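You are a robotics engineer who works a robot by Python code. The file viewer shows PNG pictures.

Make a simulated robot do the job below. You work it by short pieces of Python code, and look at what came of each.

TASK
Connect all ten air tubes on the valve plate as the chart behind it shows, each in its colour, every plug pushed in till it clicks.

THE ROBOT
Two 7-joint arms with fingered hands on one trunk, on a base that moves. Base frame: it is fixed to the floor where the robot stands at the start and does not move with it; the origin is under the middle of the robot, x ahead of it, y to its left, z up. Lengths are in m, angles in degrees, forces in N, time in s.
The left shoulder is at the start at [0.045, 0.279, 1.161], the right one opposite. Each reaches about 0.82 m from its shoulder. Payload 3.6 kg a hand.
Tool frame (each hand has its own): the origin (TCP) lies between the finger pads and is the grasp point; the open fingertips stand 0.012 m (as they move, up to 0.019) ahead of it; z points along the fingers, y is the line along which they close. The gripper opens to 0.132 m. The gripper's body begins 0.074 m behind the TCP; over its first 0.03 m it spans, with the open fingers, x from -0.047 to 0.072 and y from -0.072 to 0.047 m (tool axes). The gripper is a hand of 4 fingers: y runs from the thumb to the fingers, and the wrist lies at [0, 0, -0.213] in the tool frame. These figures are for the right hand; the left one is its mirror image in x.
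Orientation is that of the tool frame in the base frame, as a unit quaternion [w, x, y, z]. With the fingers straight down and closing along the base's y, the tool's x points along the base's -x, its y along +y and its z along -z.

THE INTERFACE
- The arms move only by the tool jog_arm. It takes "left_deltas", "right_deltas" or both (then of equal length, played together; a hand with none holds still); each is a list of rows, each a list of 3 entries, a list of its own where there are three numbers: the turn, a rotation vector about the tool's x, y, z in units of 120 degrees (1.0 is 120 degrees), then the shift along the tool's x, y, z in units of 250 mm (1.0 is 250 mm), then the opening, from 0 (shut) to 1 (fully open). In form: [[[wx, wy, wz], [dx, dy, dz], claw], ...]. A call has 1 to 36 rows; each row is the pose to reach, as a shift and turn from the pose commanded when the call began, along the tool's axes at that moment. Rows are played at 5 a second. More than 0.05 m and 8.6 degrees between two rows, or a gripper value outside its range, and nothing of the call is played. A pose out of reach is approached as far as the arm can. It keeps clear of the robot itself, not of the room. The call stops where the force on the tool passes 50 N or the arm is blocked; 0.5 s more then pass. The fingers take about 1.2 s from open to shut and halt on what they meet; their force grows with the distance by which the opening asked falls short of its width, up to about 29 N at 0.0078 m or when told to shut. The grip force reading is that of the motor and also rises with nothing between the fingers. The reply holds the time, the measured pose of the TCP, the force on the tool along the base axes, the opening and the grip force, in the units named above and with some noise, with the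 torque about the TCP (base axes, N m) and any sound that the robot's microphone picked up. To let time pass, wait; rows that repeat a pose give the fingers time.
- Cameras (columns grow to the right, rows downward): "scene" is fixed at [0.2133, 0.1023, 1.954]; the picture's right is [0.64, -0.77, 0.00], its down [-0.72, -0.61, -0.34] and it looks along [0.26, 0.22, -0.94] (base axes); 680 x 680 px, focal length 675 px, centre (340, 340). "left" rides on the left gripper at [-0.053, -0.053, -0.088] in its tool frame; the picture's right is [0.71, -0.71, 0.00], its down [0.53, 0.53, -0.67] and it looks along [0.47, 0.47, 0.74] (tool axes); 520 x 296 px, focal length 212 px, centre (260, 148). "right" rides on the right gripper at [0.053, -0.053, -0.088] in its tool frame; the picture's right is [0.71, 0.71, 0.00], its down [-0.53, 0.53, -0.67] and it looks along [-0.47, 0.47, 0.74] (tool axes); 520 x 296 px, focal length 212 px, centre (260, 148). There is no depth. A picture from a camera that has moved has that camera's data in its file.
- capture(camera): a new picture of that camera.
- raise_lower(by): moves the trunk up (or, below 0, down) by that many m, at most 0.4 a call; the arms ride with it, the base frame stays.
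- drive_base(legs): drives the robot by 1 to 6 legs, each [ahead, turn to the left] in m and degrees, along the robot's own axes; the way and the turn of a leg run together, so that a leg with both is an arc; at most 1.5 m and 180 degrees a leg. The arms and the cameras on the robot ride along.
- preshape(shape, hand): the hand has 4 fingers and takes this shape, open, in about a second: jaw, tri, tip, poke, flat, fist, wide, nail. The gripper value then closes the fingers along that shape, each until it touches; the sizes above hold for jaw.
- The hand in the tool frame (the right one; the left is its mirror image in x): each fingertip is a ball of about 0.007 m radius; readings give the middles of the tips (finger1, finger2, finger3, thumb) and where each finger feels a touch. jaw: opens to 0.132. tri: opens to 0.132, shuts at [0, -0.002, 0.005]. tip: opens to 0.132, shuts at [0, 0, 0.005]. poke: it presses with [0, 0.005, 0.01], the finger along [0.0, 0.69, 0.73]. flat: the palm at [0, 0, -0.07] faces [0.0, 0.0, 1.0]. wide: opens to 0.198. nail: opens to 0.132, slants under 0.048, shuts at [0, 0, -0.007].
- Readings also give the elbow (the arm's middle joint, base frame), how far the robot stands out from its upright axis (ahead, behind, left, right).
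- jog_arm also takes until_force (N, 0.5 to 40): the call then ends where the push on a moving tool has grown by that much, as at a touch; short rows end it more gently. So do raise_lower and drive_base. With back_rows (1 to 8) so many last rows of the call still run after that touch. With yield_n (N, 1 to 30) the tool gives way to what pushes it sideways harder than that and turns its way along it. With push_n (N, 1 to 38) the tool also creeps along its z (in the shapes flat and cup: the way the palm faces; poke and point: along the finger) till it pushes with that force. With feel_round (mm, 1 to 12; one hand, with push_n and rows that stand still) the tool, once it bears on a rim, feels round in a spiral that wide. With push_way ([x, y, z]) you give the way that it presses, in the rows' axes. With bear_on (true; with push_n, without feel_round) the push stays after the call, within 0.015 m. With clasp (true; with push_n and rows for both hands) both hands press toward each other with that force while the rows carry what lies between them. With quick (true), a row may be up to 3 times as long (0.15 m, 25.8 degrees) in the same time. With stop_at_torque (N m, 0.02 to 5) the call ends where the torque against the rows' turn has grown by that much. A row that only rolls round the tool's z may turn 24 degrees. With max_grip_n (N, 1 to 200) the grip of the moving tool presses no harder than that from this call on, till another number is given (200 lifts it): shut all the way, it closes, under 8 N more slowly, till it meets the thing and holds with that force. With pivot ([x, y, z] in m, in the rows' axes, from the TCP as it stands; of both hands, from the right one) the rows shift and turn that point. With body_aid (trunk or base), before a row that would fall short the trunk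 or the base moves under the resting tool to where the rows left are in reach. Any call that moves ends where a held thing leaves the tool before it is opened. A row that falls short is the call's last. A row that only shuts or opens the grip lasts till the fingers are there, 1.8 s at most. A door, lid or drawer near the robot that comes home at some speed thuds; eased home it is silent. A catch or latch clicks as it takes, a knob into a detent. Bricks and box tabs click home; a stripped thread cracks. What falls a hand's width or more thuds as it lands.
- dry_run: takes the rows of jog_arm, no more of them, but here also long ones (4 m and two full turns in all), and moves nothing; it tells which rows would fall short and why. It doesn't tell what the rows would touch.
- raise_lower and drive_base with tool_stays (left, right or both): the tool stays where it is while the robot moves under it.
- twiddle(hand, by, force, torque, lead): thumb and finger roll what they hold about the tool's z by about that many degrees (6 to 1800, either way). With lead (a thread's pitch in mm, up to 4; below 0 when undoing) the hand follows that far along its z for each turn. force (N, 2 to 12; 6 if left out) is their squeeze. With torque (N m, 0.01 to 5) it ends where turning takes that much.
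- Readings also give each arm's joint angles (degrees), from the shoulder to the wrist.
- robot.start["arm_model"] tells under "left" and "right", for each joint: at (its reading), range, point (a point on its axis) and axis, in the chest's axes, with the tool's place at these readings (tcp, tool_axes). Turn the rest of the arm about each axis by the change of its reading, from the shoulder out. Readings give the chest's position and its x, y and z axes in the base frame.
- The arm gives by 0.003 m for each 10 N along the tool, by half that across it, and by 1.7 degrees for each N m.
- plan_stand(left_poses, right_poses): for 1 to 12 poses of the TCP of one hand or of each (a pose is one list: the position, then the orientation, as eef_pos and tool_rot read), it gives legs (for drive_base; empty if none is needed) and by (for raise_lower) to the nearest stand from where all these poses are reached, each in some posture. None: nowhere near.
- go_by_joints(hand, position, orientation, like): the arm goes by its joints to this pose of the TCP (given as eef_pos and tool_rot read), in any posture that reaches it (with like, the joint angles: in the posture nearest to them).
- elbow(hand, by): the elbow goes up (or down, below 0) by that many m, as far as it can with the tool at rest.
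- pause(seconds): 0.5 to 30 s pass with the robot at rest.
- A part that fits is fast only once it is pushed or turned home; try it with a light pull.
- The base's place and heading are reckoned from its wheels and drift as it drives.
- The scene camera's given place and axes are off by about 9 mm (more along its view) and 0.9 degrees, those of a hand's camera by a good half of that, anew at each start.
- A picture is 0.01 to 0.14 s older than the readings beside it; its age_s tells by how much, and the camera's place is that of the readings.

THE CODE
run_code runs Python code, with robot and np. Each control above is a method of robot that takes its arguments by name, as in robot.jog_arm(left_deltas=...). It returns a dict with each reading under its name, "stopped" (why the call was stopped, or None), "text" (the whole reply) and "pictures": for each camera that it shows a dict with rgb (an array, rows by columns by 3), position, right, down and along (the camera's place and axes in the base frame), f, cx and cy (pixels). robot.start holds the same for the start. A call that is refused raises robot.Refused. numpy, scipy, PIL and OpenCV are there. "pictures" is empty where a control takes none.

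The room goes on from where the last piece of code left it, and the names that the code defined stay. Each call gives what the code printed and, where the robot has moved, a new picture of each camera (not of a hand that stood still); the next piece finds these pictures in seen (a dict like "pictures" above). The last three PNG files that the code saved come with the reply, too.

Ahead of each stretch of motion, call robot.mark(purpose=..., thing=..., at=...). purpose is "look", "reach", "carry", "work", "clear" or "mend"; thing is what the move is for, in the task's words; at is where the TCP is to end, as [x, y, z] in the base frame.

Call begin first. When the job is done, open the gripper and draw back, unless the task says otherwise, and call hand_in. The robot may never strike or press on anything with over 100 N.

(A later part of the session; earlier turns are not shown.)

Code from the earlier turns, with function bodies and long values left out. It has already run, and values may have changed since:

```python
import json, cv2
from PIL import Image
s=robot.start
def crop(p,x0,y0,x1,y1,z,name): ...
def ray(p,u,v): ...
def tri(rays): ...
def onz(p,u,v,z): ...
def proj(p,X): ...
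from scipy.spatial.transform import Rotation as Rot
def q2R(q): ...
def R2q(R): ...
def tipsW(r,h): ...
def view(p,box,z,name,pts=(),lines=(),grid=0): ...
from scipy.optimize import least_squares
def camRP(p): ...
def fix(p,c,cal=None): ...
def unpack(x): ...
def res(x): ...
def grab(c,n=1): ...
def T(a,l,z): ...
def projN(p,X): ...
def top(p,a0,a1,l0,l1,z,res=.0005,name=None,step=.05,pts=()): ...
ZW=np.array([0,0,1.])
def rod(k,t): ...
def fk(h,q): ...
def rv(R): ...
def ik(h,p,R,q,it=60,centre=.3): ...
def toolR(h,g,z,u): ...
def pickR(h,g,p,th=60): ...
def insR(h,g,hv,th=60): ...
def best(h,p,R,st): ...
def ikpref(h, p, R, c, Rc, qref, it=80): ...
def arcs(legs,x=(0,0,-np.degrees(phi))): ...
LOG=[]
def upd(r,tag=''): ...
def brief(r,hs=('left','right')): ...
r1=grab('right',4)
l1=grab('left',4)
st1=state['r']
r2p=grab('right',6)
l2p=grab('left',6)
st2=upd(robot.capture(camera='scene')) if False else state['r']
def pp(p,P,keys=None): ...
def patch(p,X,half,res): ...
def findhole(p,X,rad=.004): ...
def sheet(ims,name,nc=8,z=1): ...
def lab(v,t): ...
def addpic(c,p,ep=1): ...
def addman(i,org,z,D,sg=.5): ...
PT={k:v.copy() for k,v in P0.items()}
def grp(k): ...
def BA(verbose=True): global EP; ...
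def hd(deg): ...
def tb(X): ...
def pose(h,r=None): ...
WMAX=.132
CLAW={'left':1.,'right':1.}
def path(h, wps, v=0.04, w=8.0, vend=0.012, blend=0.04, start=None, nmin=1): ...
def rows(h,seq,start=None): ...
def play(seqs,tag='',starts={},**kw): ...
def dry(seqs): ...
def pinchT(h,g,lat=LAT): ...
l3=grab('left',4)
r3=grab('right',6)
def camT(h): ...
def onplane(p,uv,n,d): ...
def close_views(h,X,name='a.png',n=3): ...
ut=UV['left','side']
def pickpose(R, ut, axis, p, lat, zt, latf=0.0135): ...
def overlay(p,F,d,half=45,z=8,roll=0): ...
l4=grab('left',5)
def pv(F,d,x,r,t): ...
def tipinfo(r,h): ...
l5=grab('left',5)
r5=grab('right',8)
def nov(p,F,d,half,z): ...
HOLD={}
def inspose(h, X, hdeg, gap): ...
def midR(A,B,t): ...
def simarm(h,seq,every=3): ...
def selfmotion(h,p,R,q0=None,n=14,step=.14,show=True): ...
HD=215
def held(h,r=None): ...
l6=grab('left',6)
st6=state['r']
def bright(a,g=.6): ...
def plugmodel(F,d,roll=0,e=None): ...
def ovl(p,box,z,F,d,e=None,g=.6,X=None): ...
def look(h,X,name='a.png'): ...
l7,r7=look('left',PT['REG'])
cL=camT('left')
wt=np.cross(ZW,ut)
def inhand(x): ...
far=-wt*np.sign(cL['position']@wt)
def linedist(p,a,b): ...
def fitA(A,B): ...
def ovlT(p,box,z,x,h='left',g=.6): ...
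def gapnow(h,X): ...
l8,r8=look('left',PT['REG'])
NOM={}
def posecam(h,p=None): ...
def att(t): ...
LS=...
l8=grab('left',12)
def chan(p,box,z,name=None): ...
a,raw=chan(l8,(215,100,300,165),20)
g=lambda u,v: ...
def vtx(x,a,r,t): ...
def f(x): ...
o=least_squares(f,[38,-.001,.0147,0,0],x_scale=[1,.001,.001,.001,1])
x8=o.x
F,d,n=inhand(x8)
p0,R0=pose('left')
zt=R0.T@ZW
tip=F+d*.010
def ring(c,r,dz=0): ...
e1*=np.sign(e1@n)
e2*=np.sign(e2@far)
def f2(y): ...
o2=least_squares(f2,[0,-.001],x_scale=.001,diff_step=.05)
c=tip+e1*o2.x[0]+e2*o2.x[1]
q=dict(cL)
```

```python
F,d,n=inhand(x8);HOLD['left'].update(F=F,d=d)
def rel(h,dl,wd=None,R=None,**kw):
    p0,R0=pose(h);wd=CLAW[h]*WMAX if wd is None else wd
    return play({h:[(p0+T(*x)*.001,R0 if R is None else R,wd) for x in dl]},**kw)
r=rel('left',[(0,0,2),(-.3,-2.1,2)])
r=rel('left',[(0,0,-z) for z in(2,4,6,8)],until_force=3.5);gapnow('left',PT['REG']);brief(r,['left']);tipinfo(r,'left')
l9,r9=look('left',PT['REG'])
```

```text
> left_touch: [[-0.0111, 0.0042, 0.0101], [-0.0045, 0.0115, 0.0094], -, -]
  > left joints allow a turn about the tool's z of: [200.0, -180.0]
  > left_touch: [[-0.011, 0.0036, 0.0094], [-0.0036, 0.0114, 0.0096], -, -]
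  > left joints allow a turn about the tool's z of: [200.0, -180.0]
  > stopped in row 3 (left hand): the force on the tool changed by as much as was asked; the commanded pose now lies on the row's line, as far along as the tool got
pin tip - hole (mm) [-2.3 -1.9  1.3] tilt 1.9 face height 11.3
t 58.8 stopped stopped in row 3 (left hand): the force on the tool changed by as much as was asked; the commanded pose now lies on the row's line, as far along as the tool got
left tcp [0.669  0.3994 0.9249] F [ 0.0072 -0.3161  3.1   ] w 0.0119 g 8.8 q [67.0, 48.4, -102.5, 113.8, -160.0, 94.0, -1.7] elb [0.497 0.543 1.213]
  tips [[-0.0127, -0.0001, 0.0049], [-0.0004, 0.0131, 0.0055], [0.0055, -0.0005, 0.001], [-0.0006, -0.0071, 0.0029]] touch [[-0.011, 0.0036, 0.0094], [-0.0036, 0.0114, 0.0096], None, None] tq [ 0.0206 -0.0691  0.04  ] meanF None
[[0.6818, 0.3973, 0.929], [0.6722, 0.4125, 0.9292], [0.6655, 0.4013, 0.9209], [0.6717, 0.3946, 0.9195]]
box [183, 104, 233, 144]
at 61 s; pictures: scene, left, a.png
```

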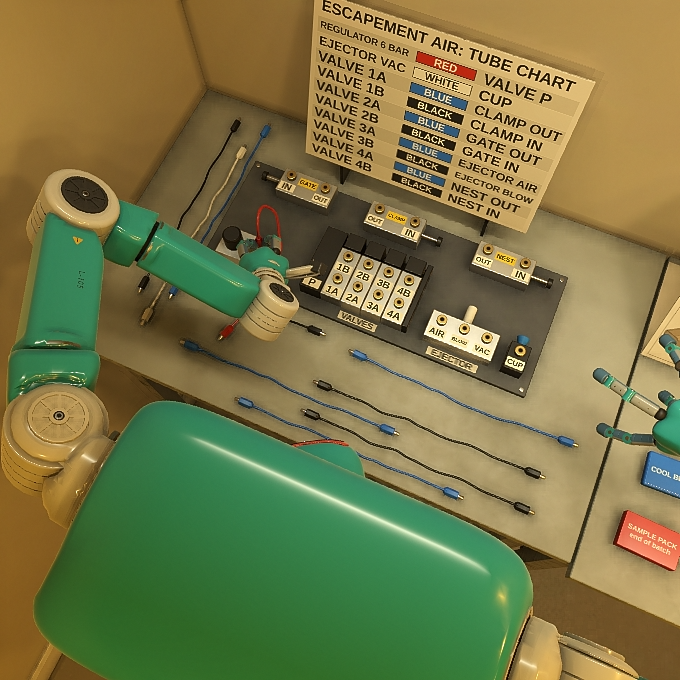

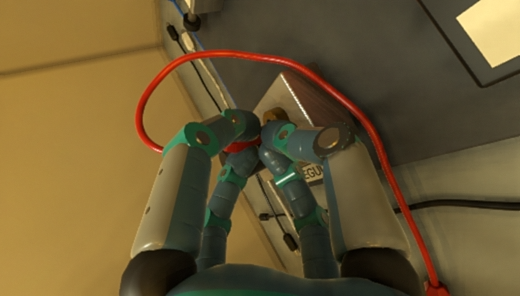

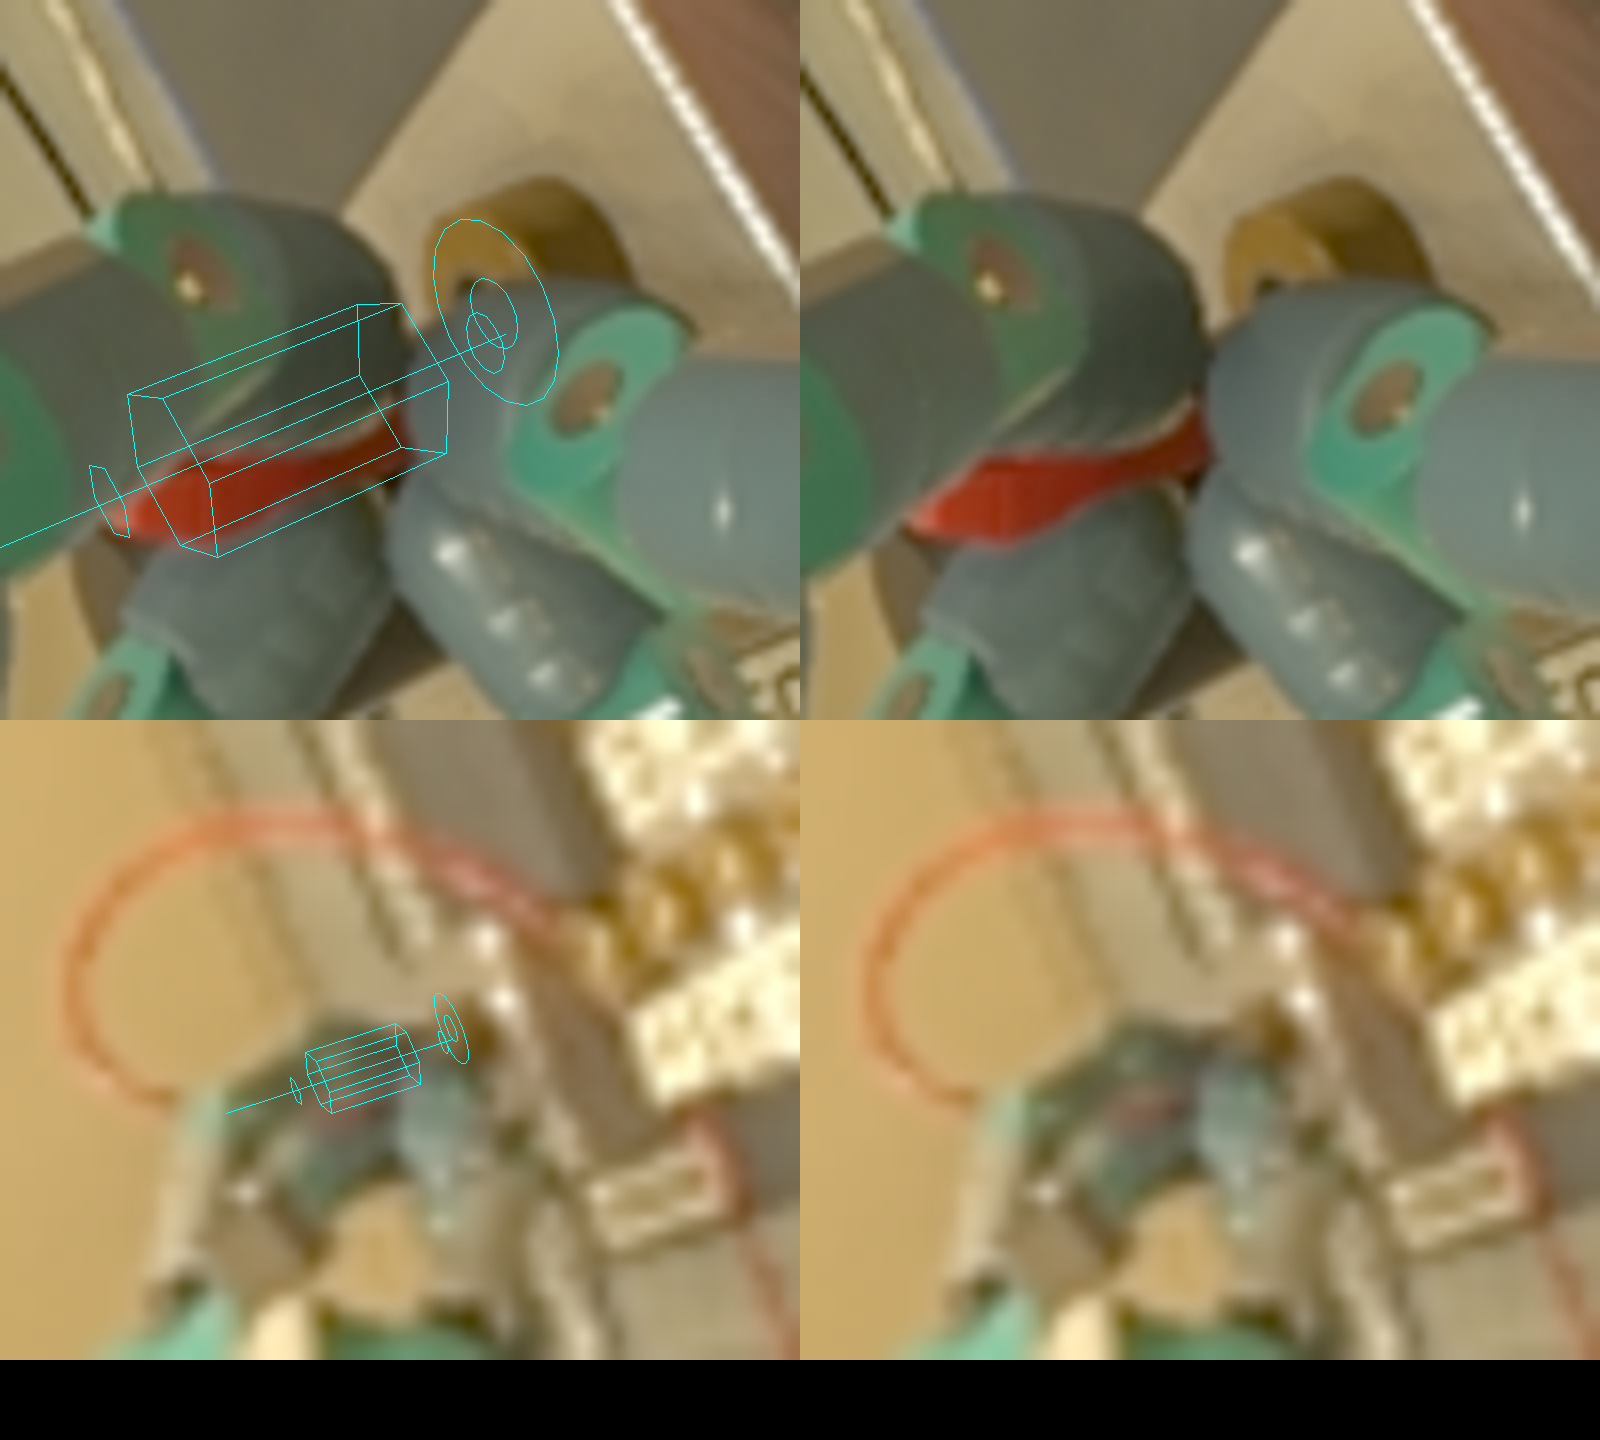

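```python
def shift_between(a,b,box):
    # image shift of the socket between two pictures
    x0,y0,x1,y1=box;f=lambda p:cv2.resize((np.asarray(p['rgb'],np.float32)[...,0]-np.asarray(p['rgb'],np.float32)[...,2]),None,fx=8,fy=8,interpolation=cv2.INTER_CUBIC)
    A=f(a)[y0*8:y1*8,x0*8:x1*8];B=f(b)[(y0-10)*8:(y1+10)*8,(x0-10)*8:(x1+10)*8];m=cv2.matchTemplate(B,A,cv2.TM_CCOEFF_NORMED);i,j=np.unravel_index(m.argmax(),m.shape);return np.array([j,i])/8-10,m.max()
def hole_off(p,dz=0):
    sh,q=shift_between(l8,p,(264,102,297,117));uv=proj(cL,c)+sh;X=onplane(cL,uv,zt,zt@tip-dz);print('shift',sh,round(q,2));return np.array([(X-tip)@e1,(X-tip)@e2]),tb(R0c@(X-tip))
R0c=pose('left')[1];print(hole_off(l9))
o_=hole_off(l9)[1]*1000
r=rel('left',[(0,0,2),(o_[0],o_[1],2),(o_[0],o_[1],2),(o_[0],o_[1],2)]);gapnow('left',PT['REG']);brief(r,['left']);tipinfo(r,'left')
l10=grab('left',3);print(hole_off(l10,.0013))
```

```text
shift [-3.75  0.75] 0.98
(array([-0.0024,  0.0006]), array([ 0.0016,  0.0018, -0.    ]))
shift [-3.75  0.75] 0.98
  > left_mean force: [-0.53, -0.22, 0.41]
  > left_touch: [[-0.0115, 0.0043, 0.0102], [-0.0041, 0.0117, 0.0087], -, -]
  > right_mean force: [-0.07, 0.66, -0.16]
  > left joints allow a turn about the tool's z of: [200.0, -180.0]
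pin tip - hole (mm) [-0.6 -0.5  4. ] tilt 2.0 face height 14.0
t 64.1 stopped None
left tcp [0.6708 0.4008 0.9276] F [-0.7056  0.4268  0.    ] w 0.0118 g 9.1 q [67.2, 49.0, -102.4, 113.8, -159.8, 93.4, -2.0] elb [0.496 0.546 1.218]
  tips [[-0.0127, -0.0001, 0.0049], [-0.0004, 0.0131, 0.0055], [0.0055, -0.0005, 0.001], [-0.0006, -0.0071, 0.0029]] touch [[-0.0115, 0.0043, 0.0102], [-0.0041, 0.0117, 0.0087], None, None] tq [-0.0162  0.0154  0.06  ] meanF [-0.5713 -0.0541  0.41  ]
[[0.6836, 0.3987, 0.9317], [0.674, 0.414, 0.9319], [0.6673, 0.4027, 0.9236], [0.6735, 0.3961, 0.9222]]
shift [2.125 0.375] 0.99
(array([ 0.0017, -0.0015]), array([-0.0005, -0.0021, -0.0013]))
at 65 s; pictures: scene, left
```

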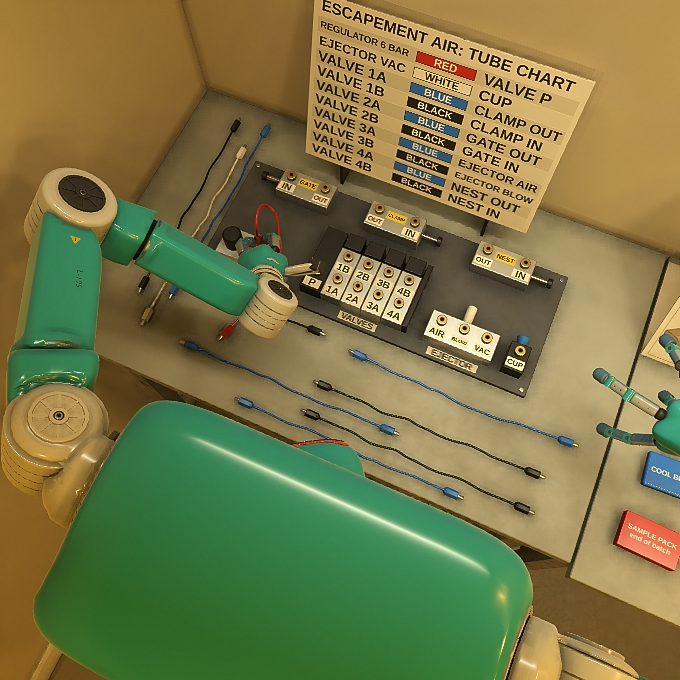

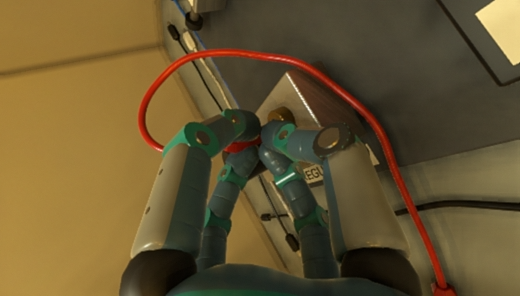

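```python
print(hole_off(l10,.0025))
r=rel('left',[(0,0,-z) for z in(2,4,6,8,10)],until_force=4);gapnow('left',PT['REG']);brief(r,['left']);tipinfo(r,'left')
l11,r11=look('left',PT['REG']);print(hole_off(l11))
```

```text
shift [2.125 0.375] 0.99
(array([ 0.0003, -0.0002]), array([-0.0002, -0.0003, -0.0025]))
  > left_touch: [[-0.0113, 0.0039, 0.01], [-0.0027, 0.0122, 0.0091], -, -]
  > left joints allow a turn about the tool's z of: [200.0, -180.0]
  > stopped in row 3 (left hand): the force on the tool changed by as much as was asked; the commanded pose now lies on the row's line, as far along as the tool got
pin tip - hole (mm) [-0.6 -0.4  1.7] tilt 1.9 face height 11.7
t 68.0 stopped stopped in row 3 (left hand): the force on the tool changed by as much as was asked; the commanded pose now lies on the row's line, as far along as the tool got
left tcp [0.6708 0.4009 0.9253] F [-0.0367  0.2206  2.7   ] w 0.0118 g 9.3 q [67.1, 48.6, -102.4, 113.4, -160.0, 93.5, -2.0] elb [0.497 0.544 1.213]
  tips [[-0.0127, -0.0001, 0.0049], [-0.0004, 0.0131, 0.0055], [0.0055, -0.0005, 0.001], [-0.0006, -0.0071, 0.0029]] touch [[-0.0113, 0.0039, 0.01], [-0.0027, 0.0122, 0.0091], None, None] tq [ 0.011  -0.0662  0.01  ] meanF None
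[[0.6837, 0.3988, 0.9294], [0.674, 0.4141, 0.9296], [0.6673, 0.4028, 0.9213], [0.6736, 0.3962, 0.9199]]
box [183, 104, 233, 144]
shift [-0.5    2.125] 0.98
(array([ 0.0008, -0.0002]), array([-0.0005, -0.0006,  0.    ]))
at 71 s; pictures: scene, a.png
```

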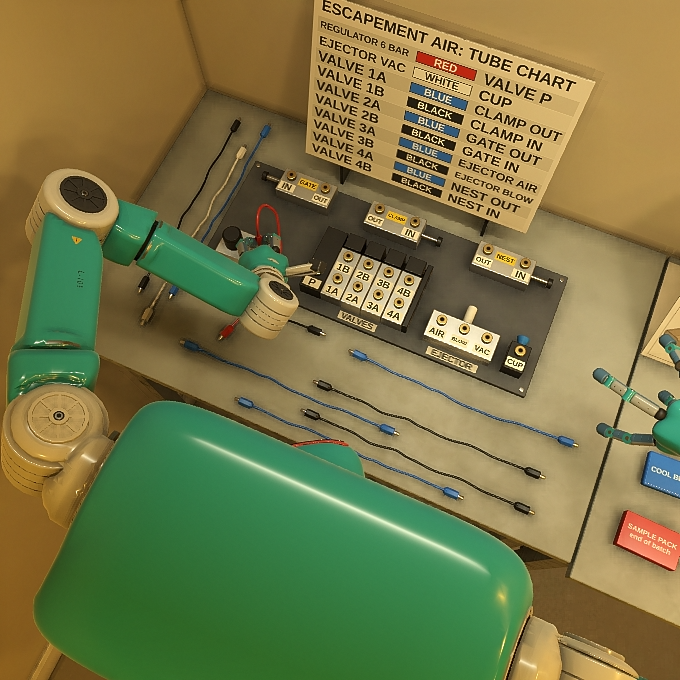

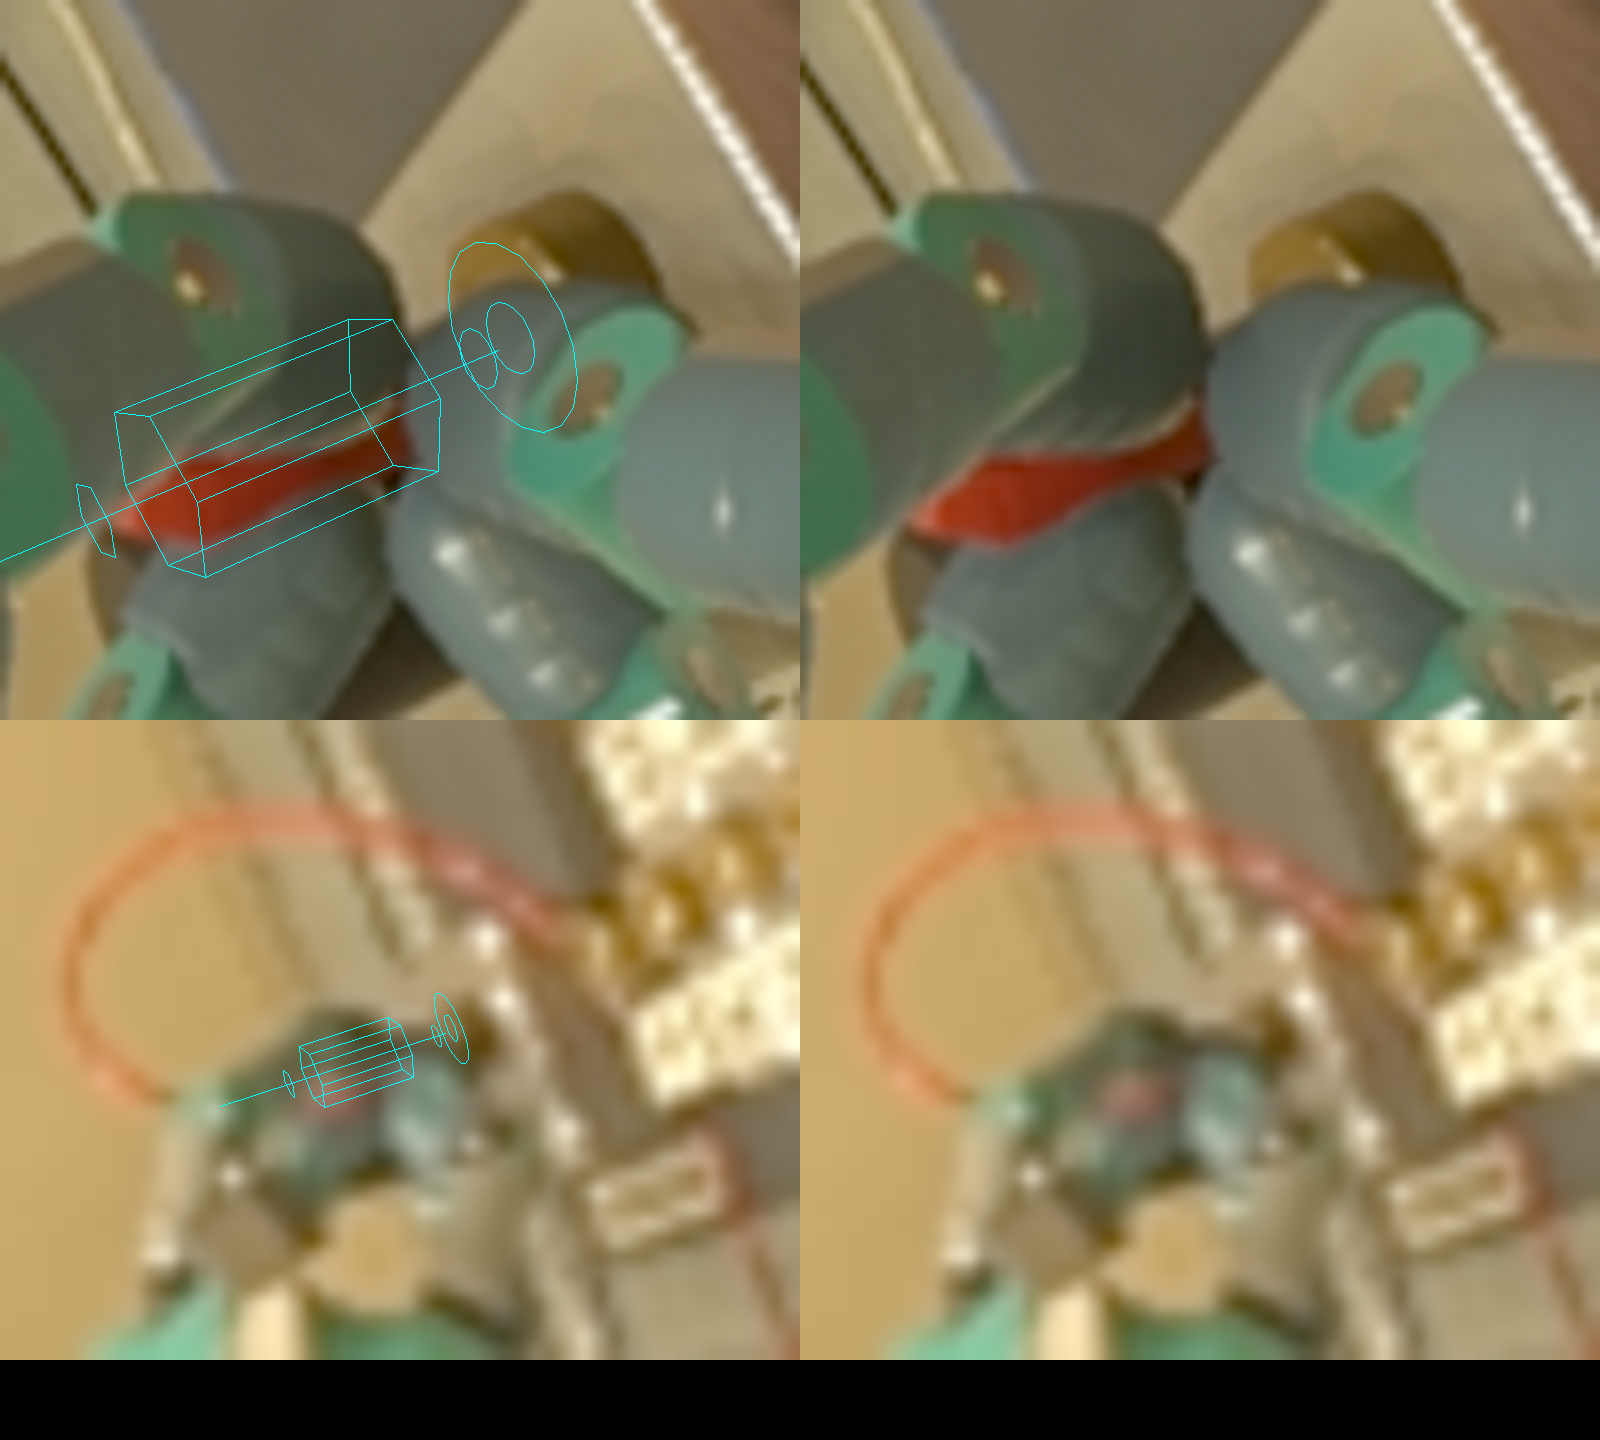

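```python
r=rel('left',[(0,0,-z) for z in(1.5,3,4.5,6,7.5,9,10.5)],until_force=8);gapnow('left',PT['REG']);brief(r,['left']);tipinfo(r,'left')
l12,r12=look('left',PT['REG']);print(hole_off(l12))
```

```text
> left_touch: [[-0.0113, 0.0043, 0.0098], [-0.0045, 0.0126, 0.0087], -, -]
  > left joints allow a turn about the tool's z of: [200.0, -180.0]
  > stopped in row 6 (left hand): the force on the tool changed by as much as was asked; the commanded pose now lies on the row's line, as far along as the tool got
pin tip - hole (mm) [-0.5 -0.5  0.2] tilt 1.9 face height 10.2
t 75.1 stopped stopped in row 6 (left hand): the force on the tool changed by as much as was asked; the commanded pose now lies on the row's line, as far along as the tool got
left tcp [0.6709 0.4008 0.9238] F [0.0589 0.1911 1.4   ] w 0.0118 g 9.4 q [66.9, 48.4, -102.5, 113.2, -160.2, 93.5, -1.8] elb [0.495 0.545 1.21 ]
  tips [[-0.0122, -0.0002, 0.0047], [-0.0004, 0.0131, 0.0055], [0.0055, -0.0005, 0.001], [-0.0006, -0.0071, 0.0029]] touch [[-0.0113, 0.0043, 0.0098], [-0.0045, 0.0126, 0.0087], None, None] tq [ 0.0221  0.0037 -0.01  ] meanF None
[[0.6832, 0.3987, 0.9276], [0.674, 0.4139, 0.9281], [0.6674, 0.4026, 0.9198], [0.6736, 0.3961, 0.9184]]
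box [183, 104, 233, 144]
shift [-4.    2.25] 0.97
(array([-0.0026,  0.0018]), array([ 0.0011,  0.003 , -0.    ]))
at 78 s; pictures: scene, a.png
```

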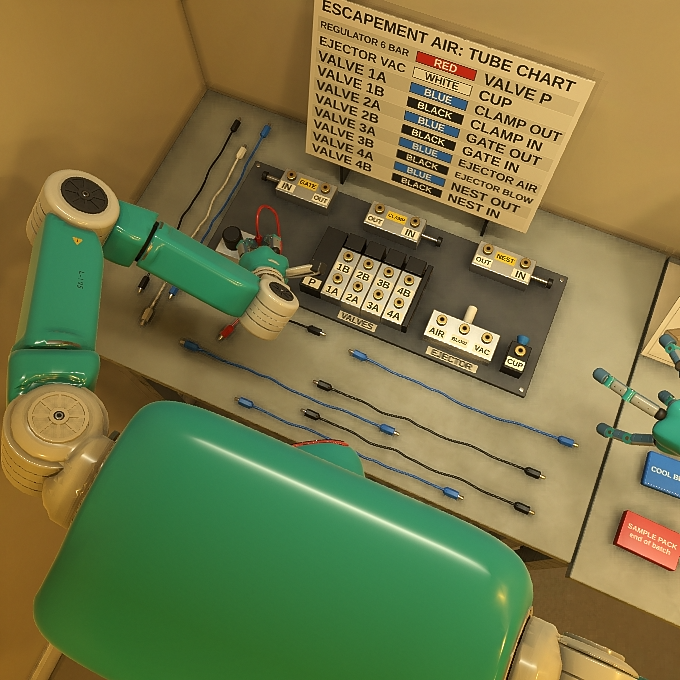

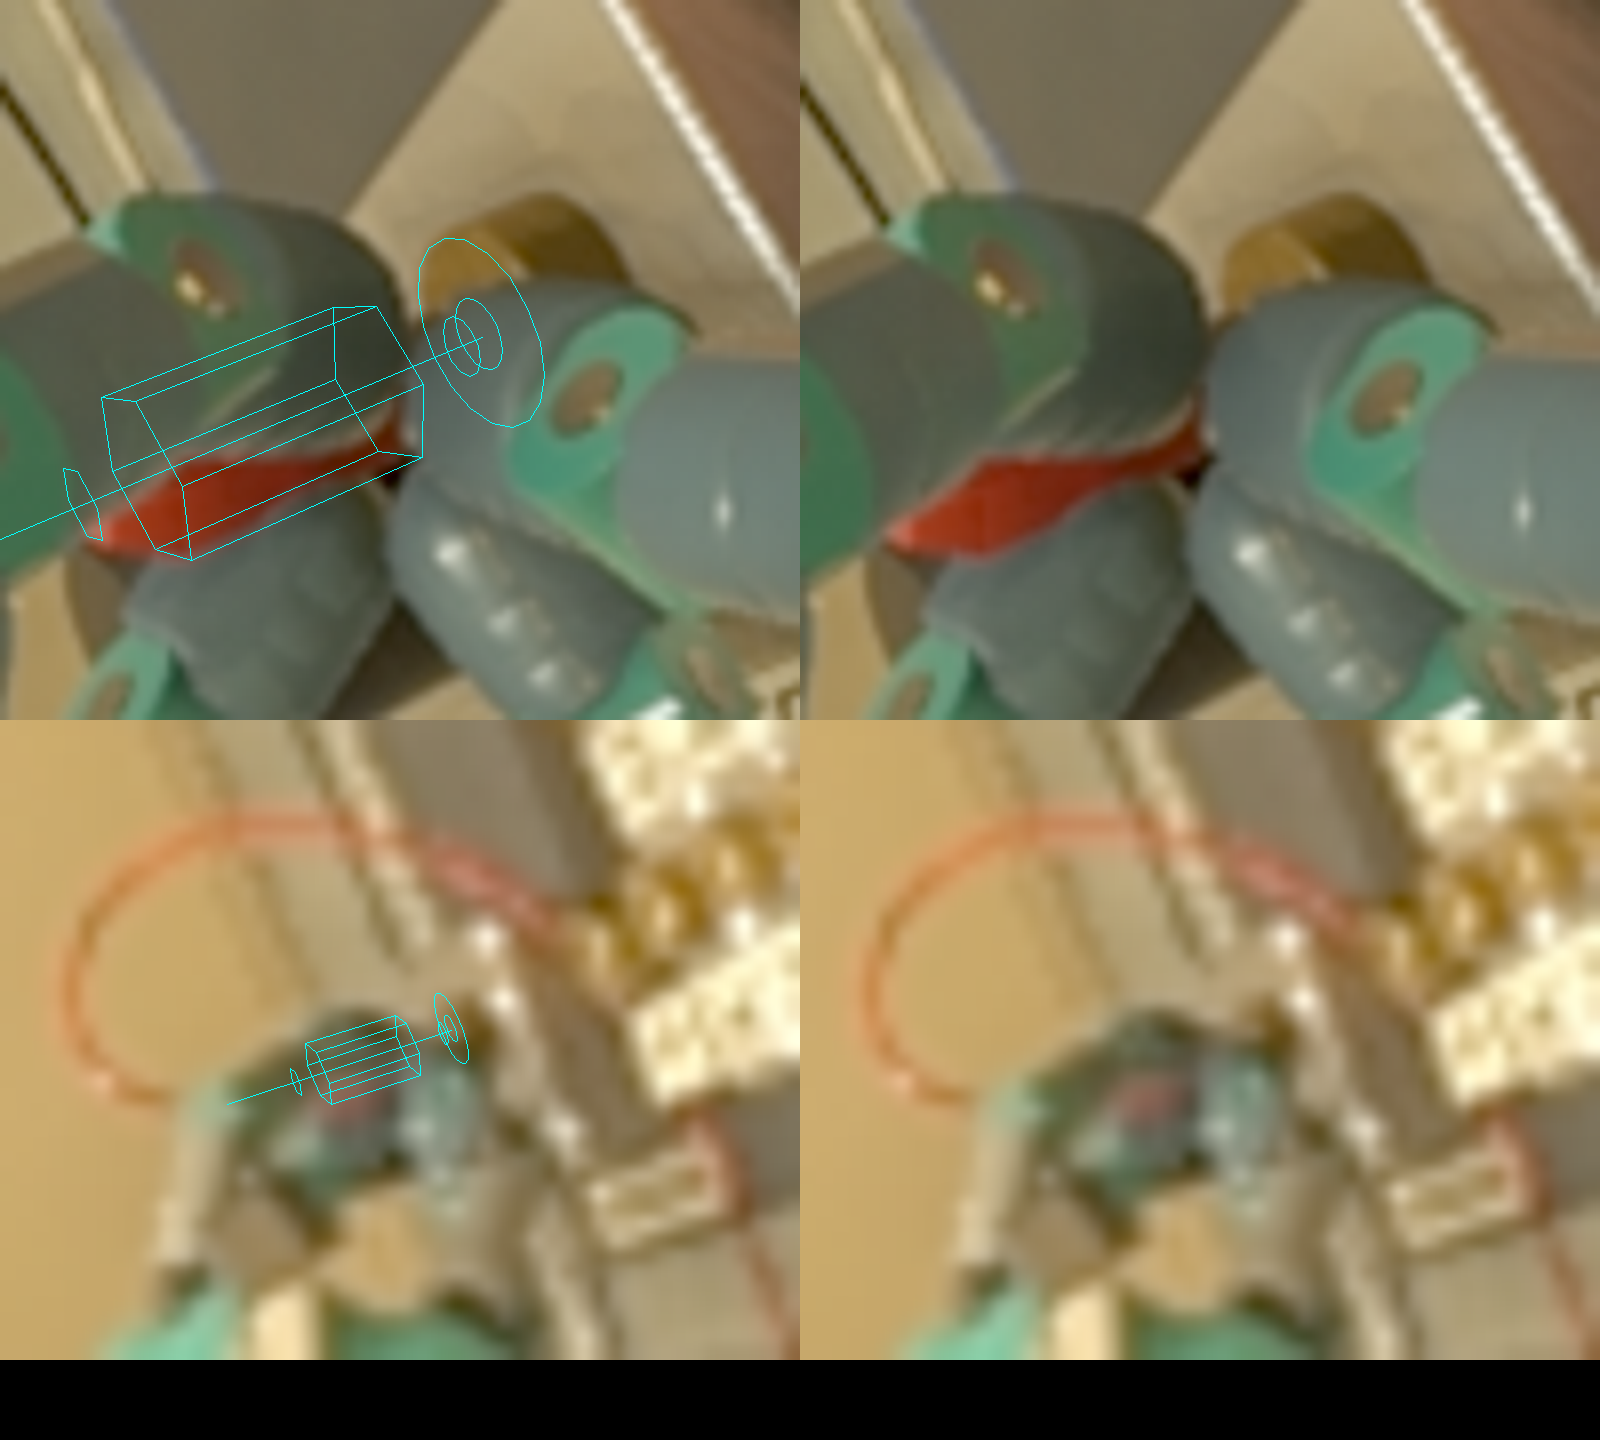

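```python
p0,R0=pose('left');pvT=-.0112*ut+np.array([0,0,.0085]);pvW=p0+R0@pvT;axw=np.cross(hd(HD),ZW)
def swiv(deg):
    R=Rot.from_rotvec(axw*np.radians(deg)).as_matrix()@R0;return pvW-R@pvT,R
print(tb(swiv(20)[1][:,2]),tb(R0[:,2]))
q=[swiv(a)+(0,) for a in(3,7,12,16,20,20)]
r=play({'left':q},push_n=3,push_way=[float(x) for x in R0.T@-ZW]);brief(r,['left']);tipinfo(r,'left')
l13=grab('left',6);a,raw=chan(l13,(205,90,300,170),14);Image.fromarray(a).save('a.png')
```

```text
[ 0.4388  0.3153 -0.8414] [ 0.6479  0.4617 -0.6059]
  > left_touch: [[-0.0114, 0.0041, 0.0096], [-0.0043, 0.0123, 0.0102], -, -]
  > left joints allow a turn about the tool's z of: [190.0, -220.0]
t 80.9 stopped None
left tcp [0.6722 0.4004 0.9281] F [1.0008 1.889  5.4   ] w 0.0118 g 9.0 q [69.8, 56.4, -95.5, 112.4, -138.8, 77.4, -14.7] elb [0.483 0.572 1.247]
  tips [[-0.013, 0.0002, 0.0044], [-0.0001, 0.0125, 0.0053], [0.0055, -0.0005, 0.001], [-0.0006, -0.0071, 0.0029]] touch [[-0.0114, 0.0041, 0.0096], [-0.0043, 0.0123, 0.0102], None, None] tq [ 0.0485 -0.0463  0.    ] meanF None
[[0.6858, 0.3988, 0.9294], [0.6758, 0.4135, 0.9285], [0.6677, 0.4015, 0.925], [0.6734, 0.3946, 0.9231]]
at 82 s; pictures: scene, left, a.png
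```

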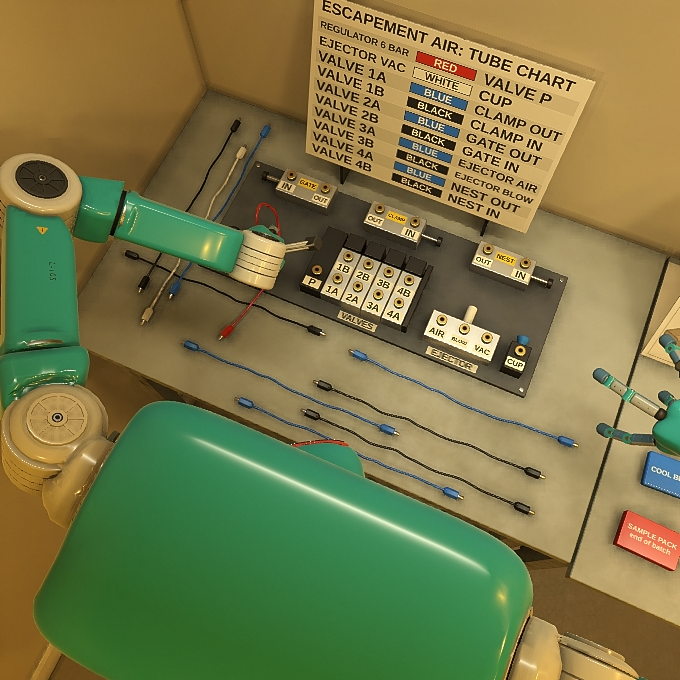

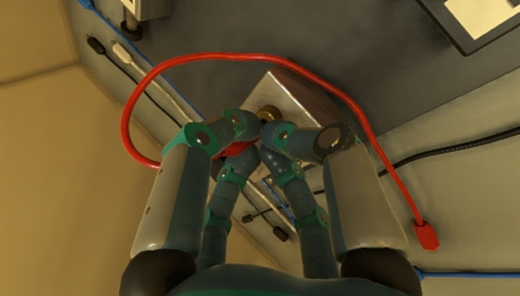

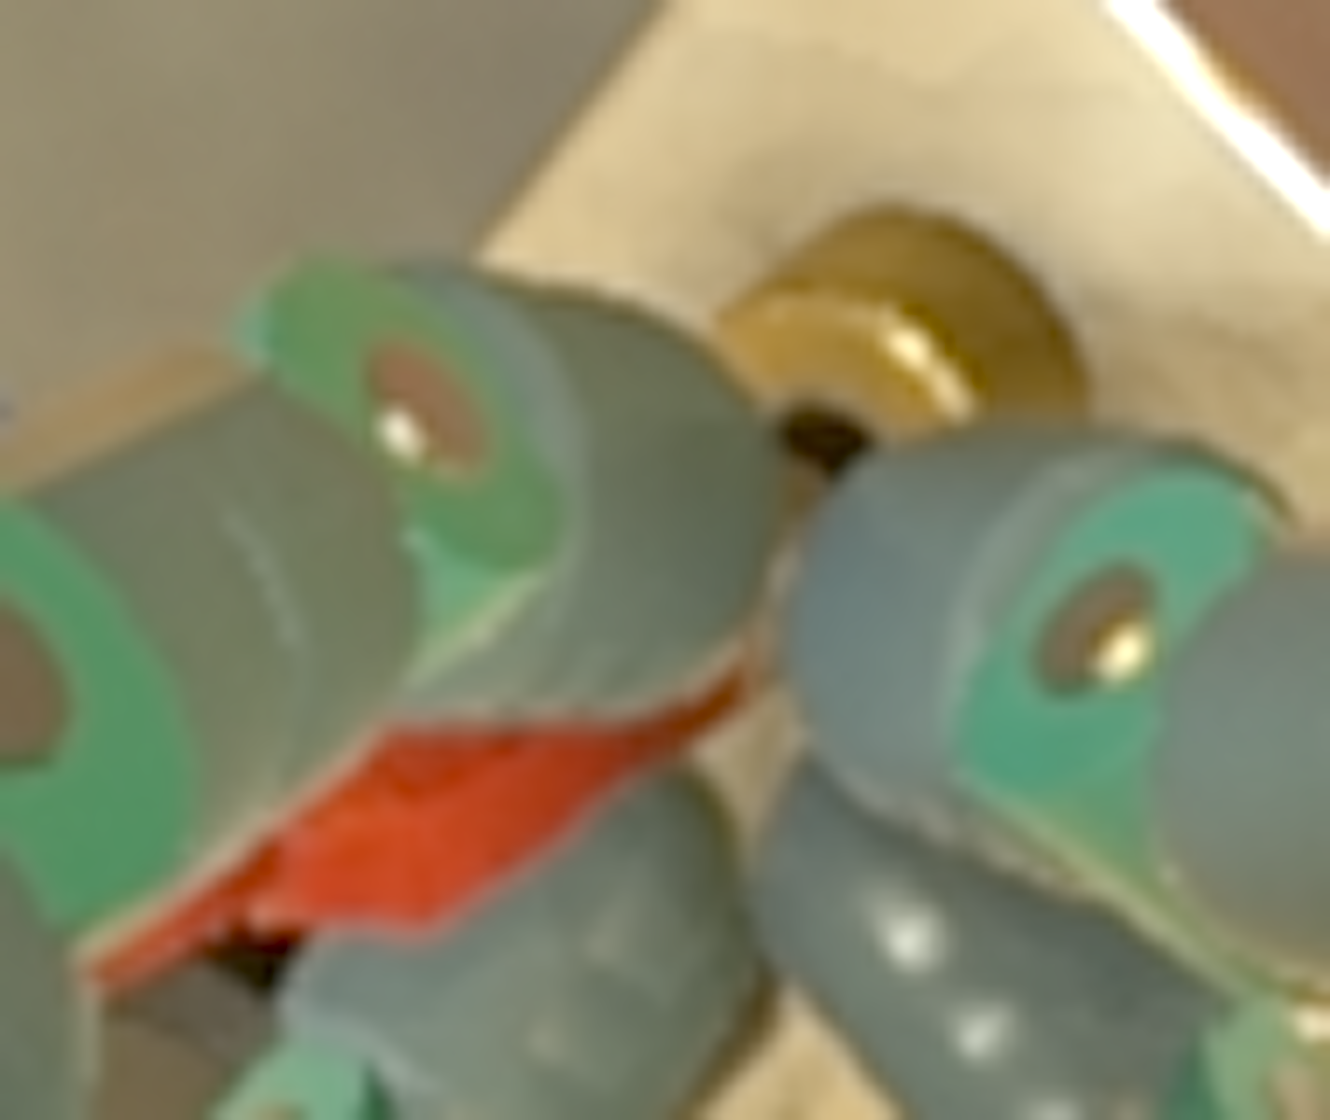

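```python
g=lambda u,v:np.array([205+u/14,90+v/14])
def f(x):
    a=proj(cL,vtx(x,-.02,.0069,60));b=proj(cL,vtx(x,0,.0069,60))
    return np.r_[(a-g(435,932))/.3,(proj(cL,vtx(x,-.02,.0069,120))-g(420,795))/.6,(b-g(745,703))/.6,[linedist(g(*q),a,b)/.25 for q in[(500,885),(700,738)]],(x[3]+.0002)/.0003,x[4]/10]
o=least_squares(f,[50,-.005,.0147,0,0],x_scale=[1,.001,.001,.001,1]);x13=o.x;print(x13,o.fun.round(1))
F,d,n=inhand(x13);HOLD['left'].update(F=F,d=d);gapnow('left',PT['REG']);p0,R0=pose('left');zt=R0.T@ZW;tip=F+d*.010
e1=np.cross(zt,wt);e1/=np.linalg.norm(e1);e1*=np.sign(e1@n);e2=np.cross(zt,e1);e2*=np.sign(e2@far)
def f2(y):
    c=tip+e1*y[0]+e2*y[1];dist=lambda R,q:np.linalg.norm(R-g(*q),axis=1).min()
    return np.r_[[dist(ring(c,.0088,-.0075),q) for q in[(900,205),(1000,250),(1075,350)]],[dist(ring(c,.0032),q)*1.5 for q in[(800,405),(845,415),(872,440)]]]
o2=least_squares(f2,[.0005,-.001],x_scale=.001,diff_step=.05);print('hole - tip: towards hand, far',o2.x*1000,o2.fun.round(2))
c=tip+e1*o2.x[0]+e2*o2.x[1];q=dict(cL);q['rgb']=bright(l13['rgb'])
view(q,(205,90,300,170),14,'a.png',lines=[ring(c,.0082),ring(c,.0032),ring(c,.0088,-.0075)]+[projN(cL,np.array(l))[0] for l in plugmodel(F,d,np.radians(x13[4]),far)]);print(tb(R0@(c-tip)))
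```

```text
[50.541  -0.0059  0.0144 -0.0001 -0.5925] [-0.5  0.7 -0.   0.9  2.2 -1.8 -0.  -0.6  0.4 -0.1]
pin tip - hole (mm) [ 0.9 -0.7  2.7] tilt 6.8 face height 12.7
hole - tip: towards hand, far [ 1.5302 -0.6599] [0.58 0.64 0.4  0.12 0.44 0.56]
[-0.0009 -0.0014 -0.    ]
at 82 s; pictures: a.png
```

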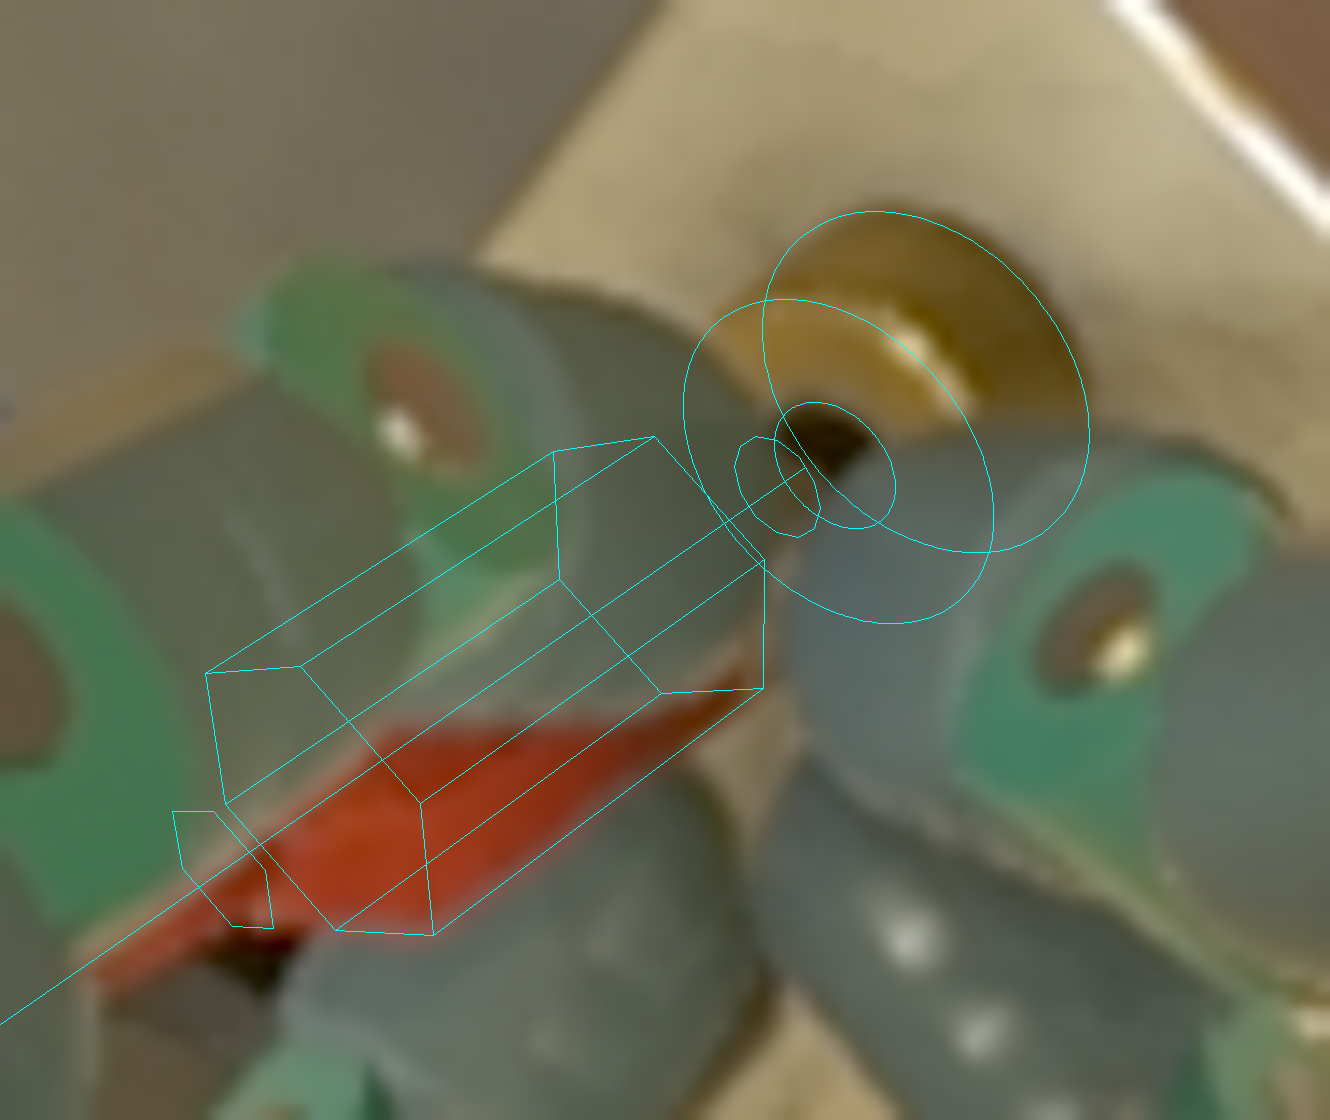

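```python
hv=tb(hd(HD))
r=rel('left',[tuple(hv*1.1),tuple(hv*2.2),tuple(hv*2.2),tuple(hv*2.2)],max_grip_n=17);brief(r,['left']);tipinfo(r,'left')
l14=grab('left',4);a,raw=chan(l14,(205,90,300,170),14);Image.fromarray(a).save('a.png')
```

```text
> left_mean force: [2.82, 1.63, 4.19]
  > left_touch: [[-0.0117, 0.0039, 0.0091], [-0.0034, 0.0122, 0.0102], -, -]
  > right_mean force: [0.34, 0.24, 0.89]
  > left joints allow a turn about the tool's z of: [190.0, -220.0]
t 85.2 stopped None
left tcp [0.6701 0.399  0.9278] F [2.9121 1.2999 5.4   ] w 0.0116 g 17.3 q [69.8, 56.4, -95.5, 112.8, -138.8, 77.5, -14.5] elb [0.482 0.57  1.246]
  tips [[-0.0122, -0.0002, 0.0049], [0.0001, 0.0125, 0.0051], [0.0035, -0.0003, 0.0001], [-0.0006, -0.0071, 0.0029]] touch [[-0.0117, 0.0039, 0.0091], [-0.0034, 0.0122, 0.0102], None, None] tq [ 0.0367 -0.0846  0.01  ] meanF [3.175  0.7271 4.19  ]
[[0.6831, 0.3974, 0.9282], [0.6733, 0.4121, 0.9283], [0.6669, 0.3996, 0.9263], [0.6712, 0.3933, 0.9228]]
at 86 s; pictures: scene, a.png
```

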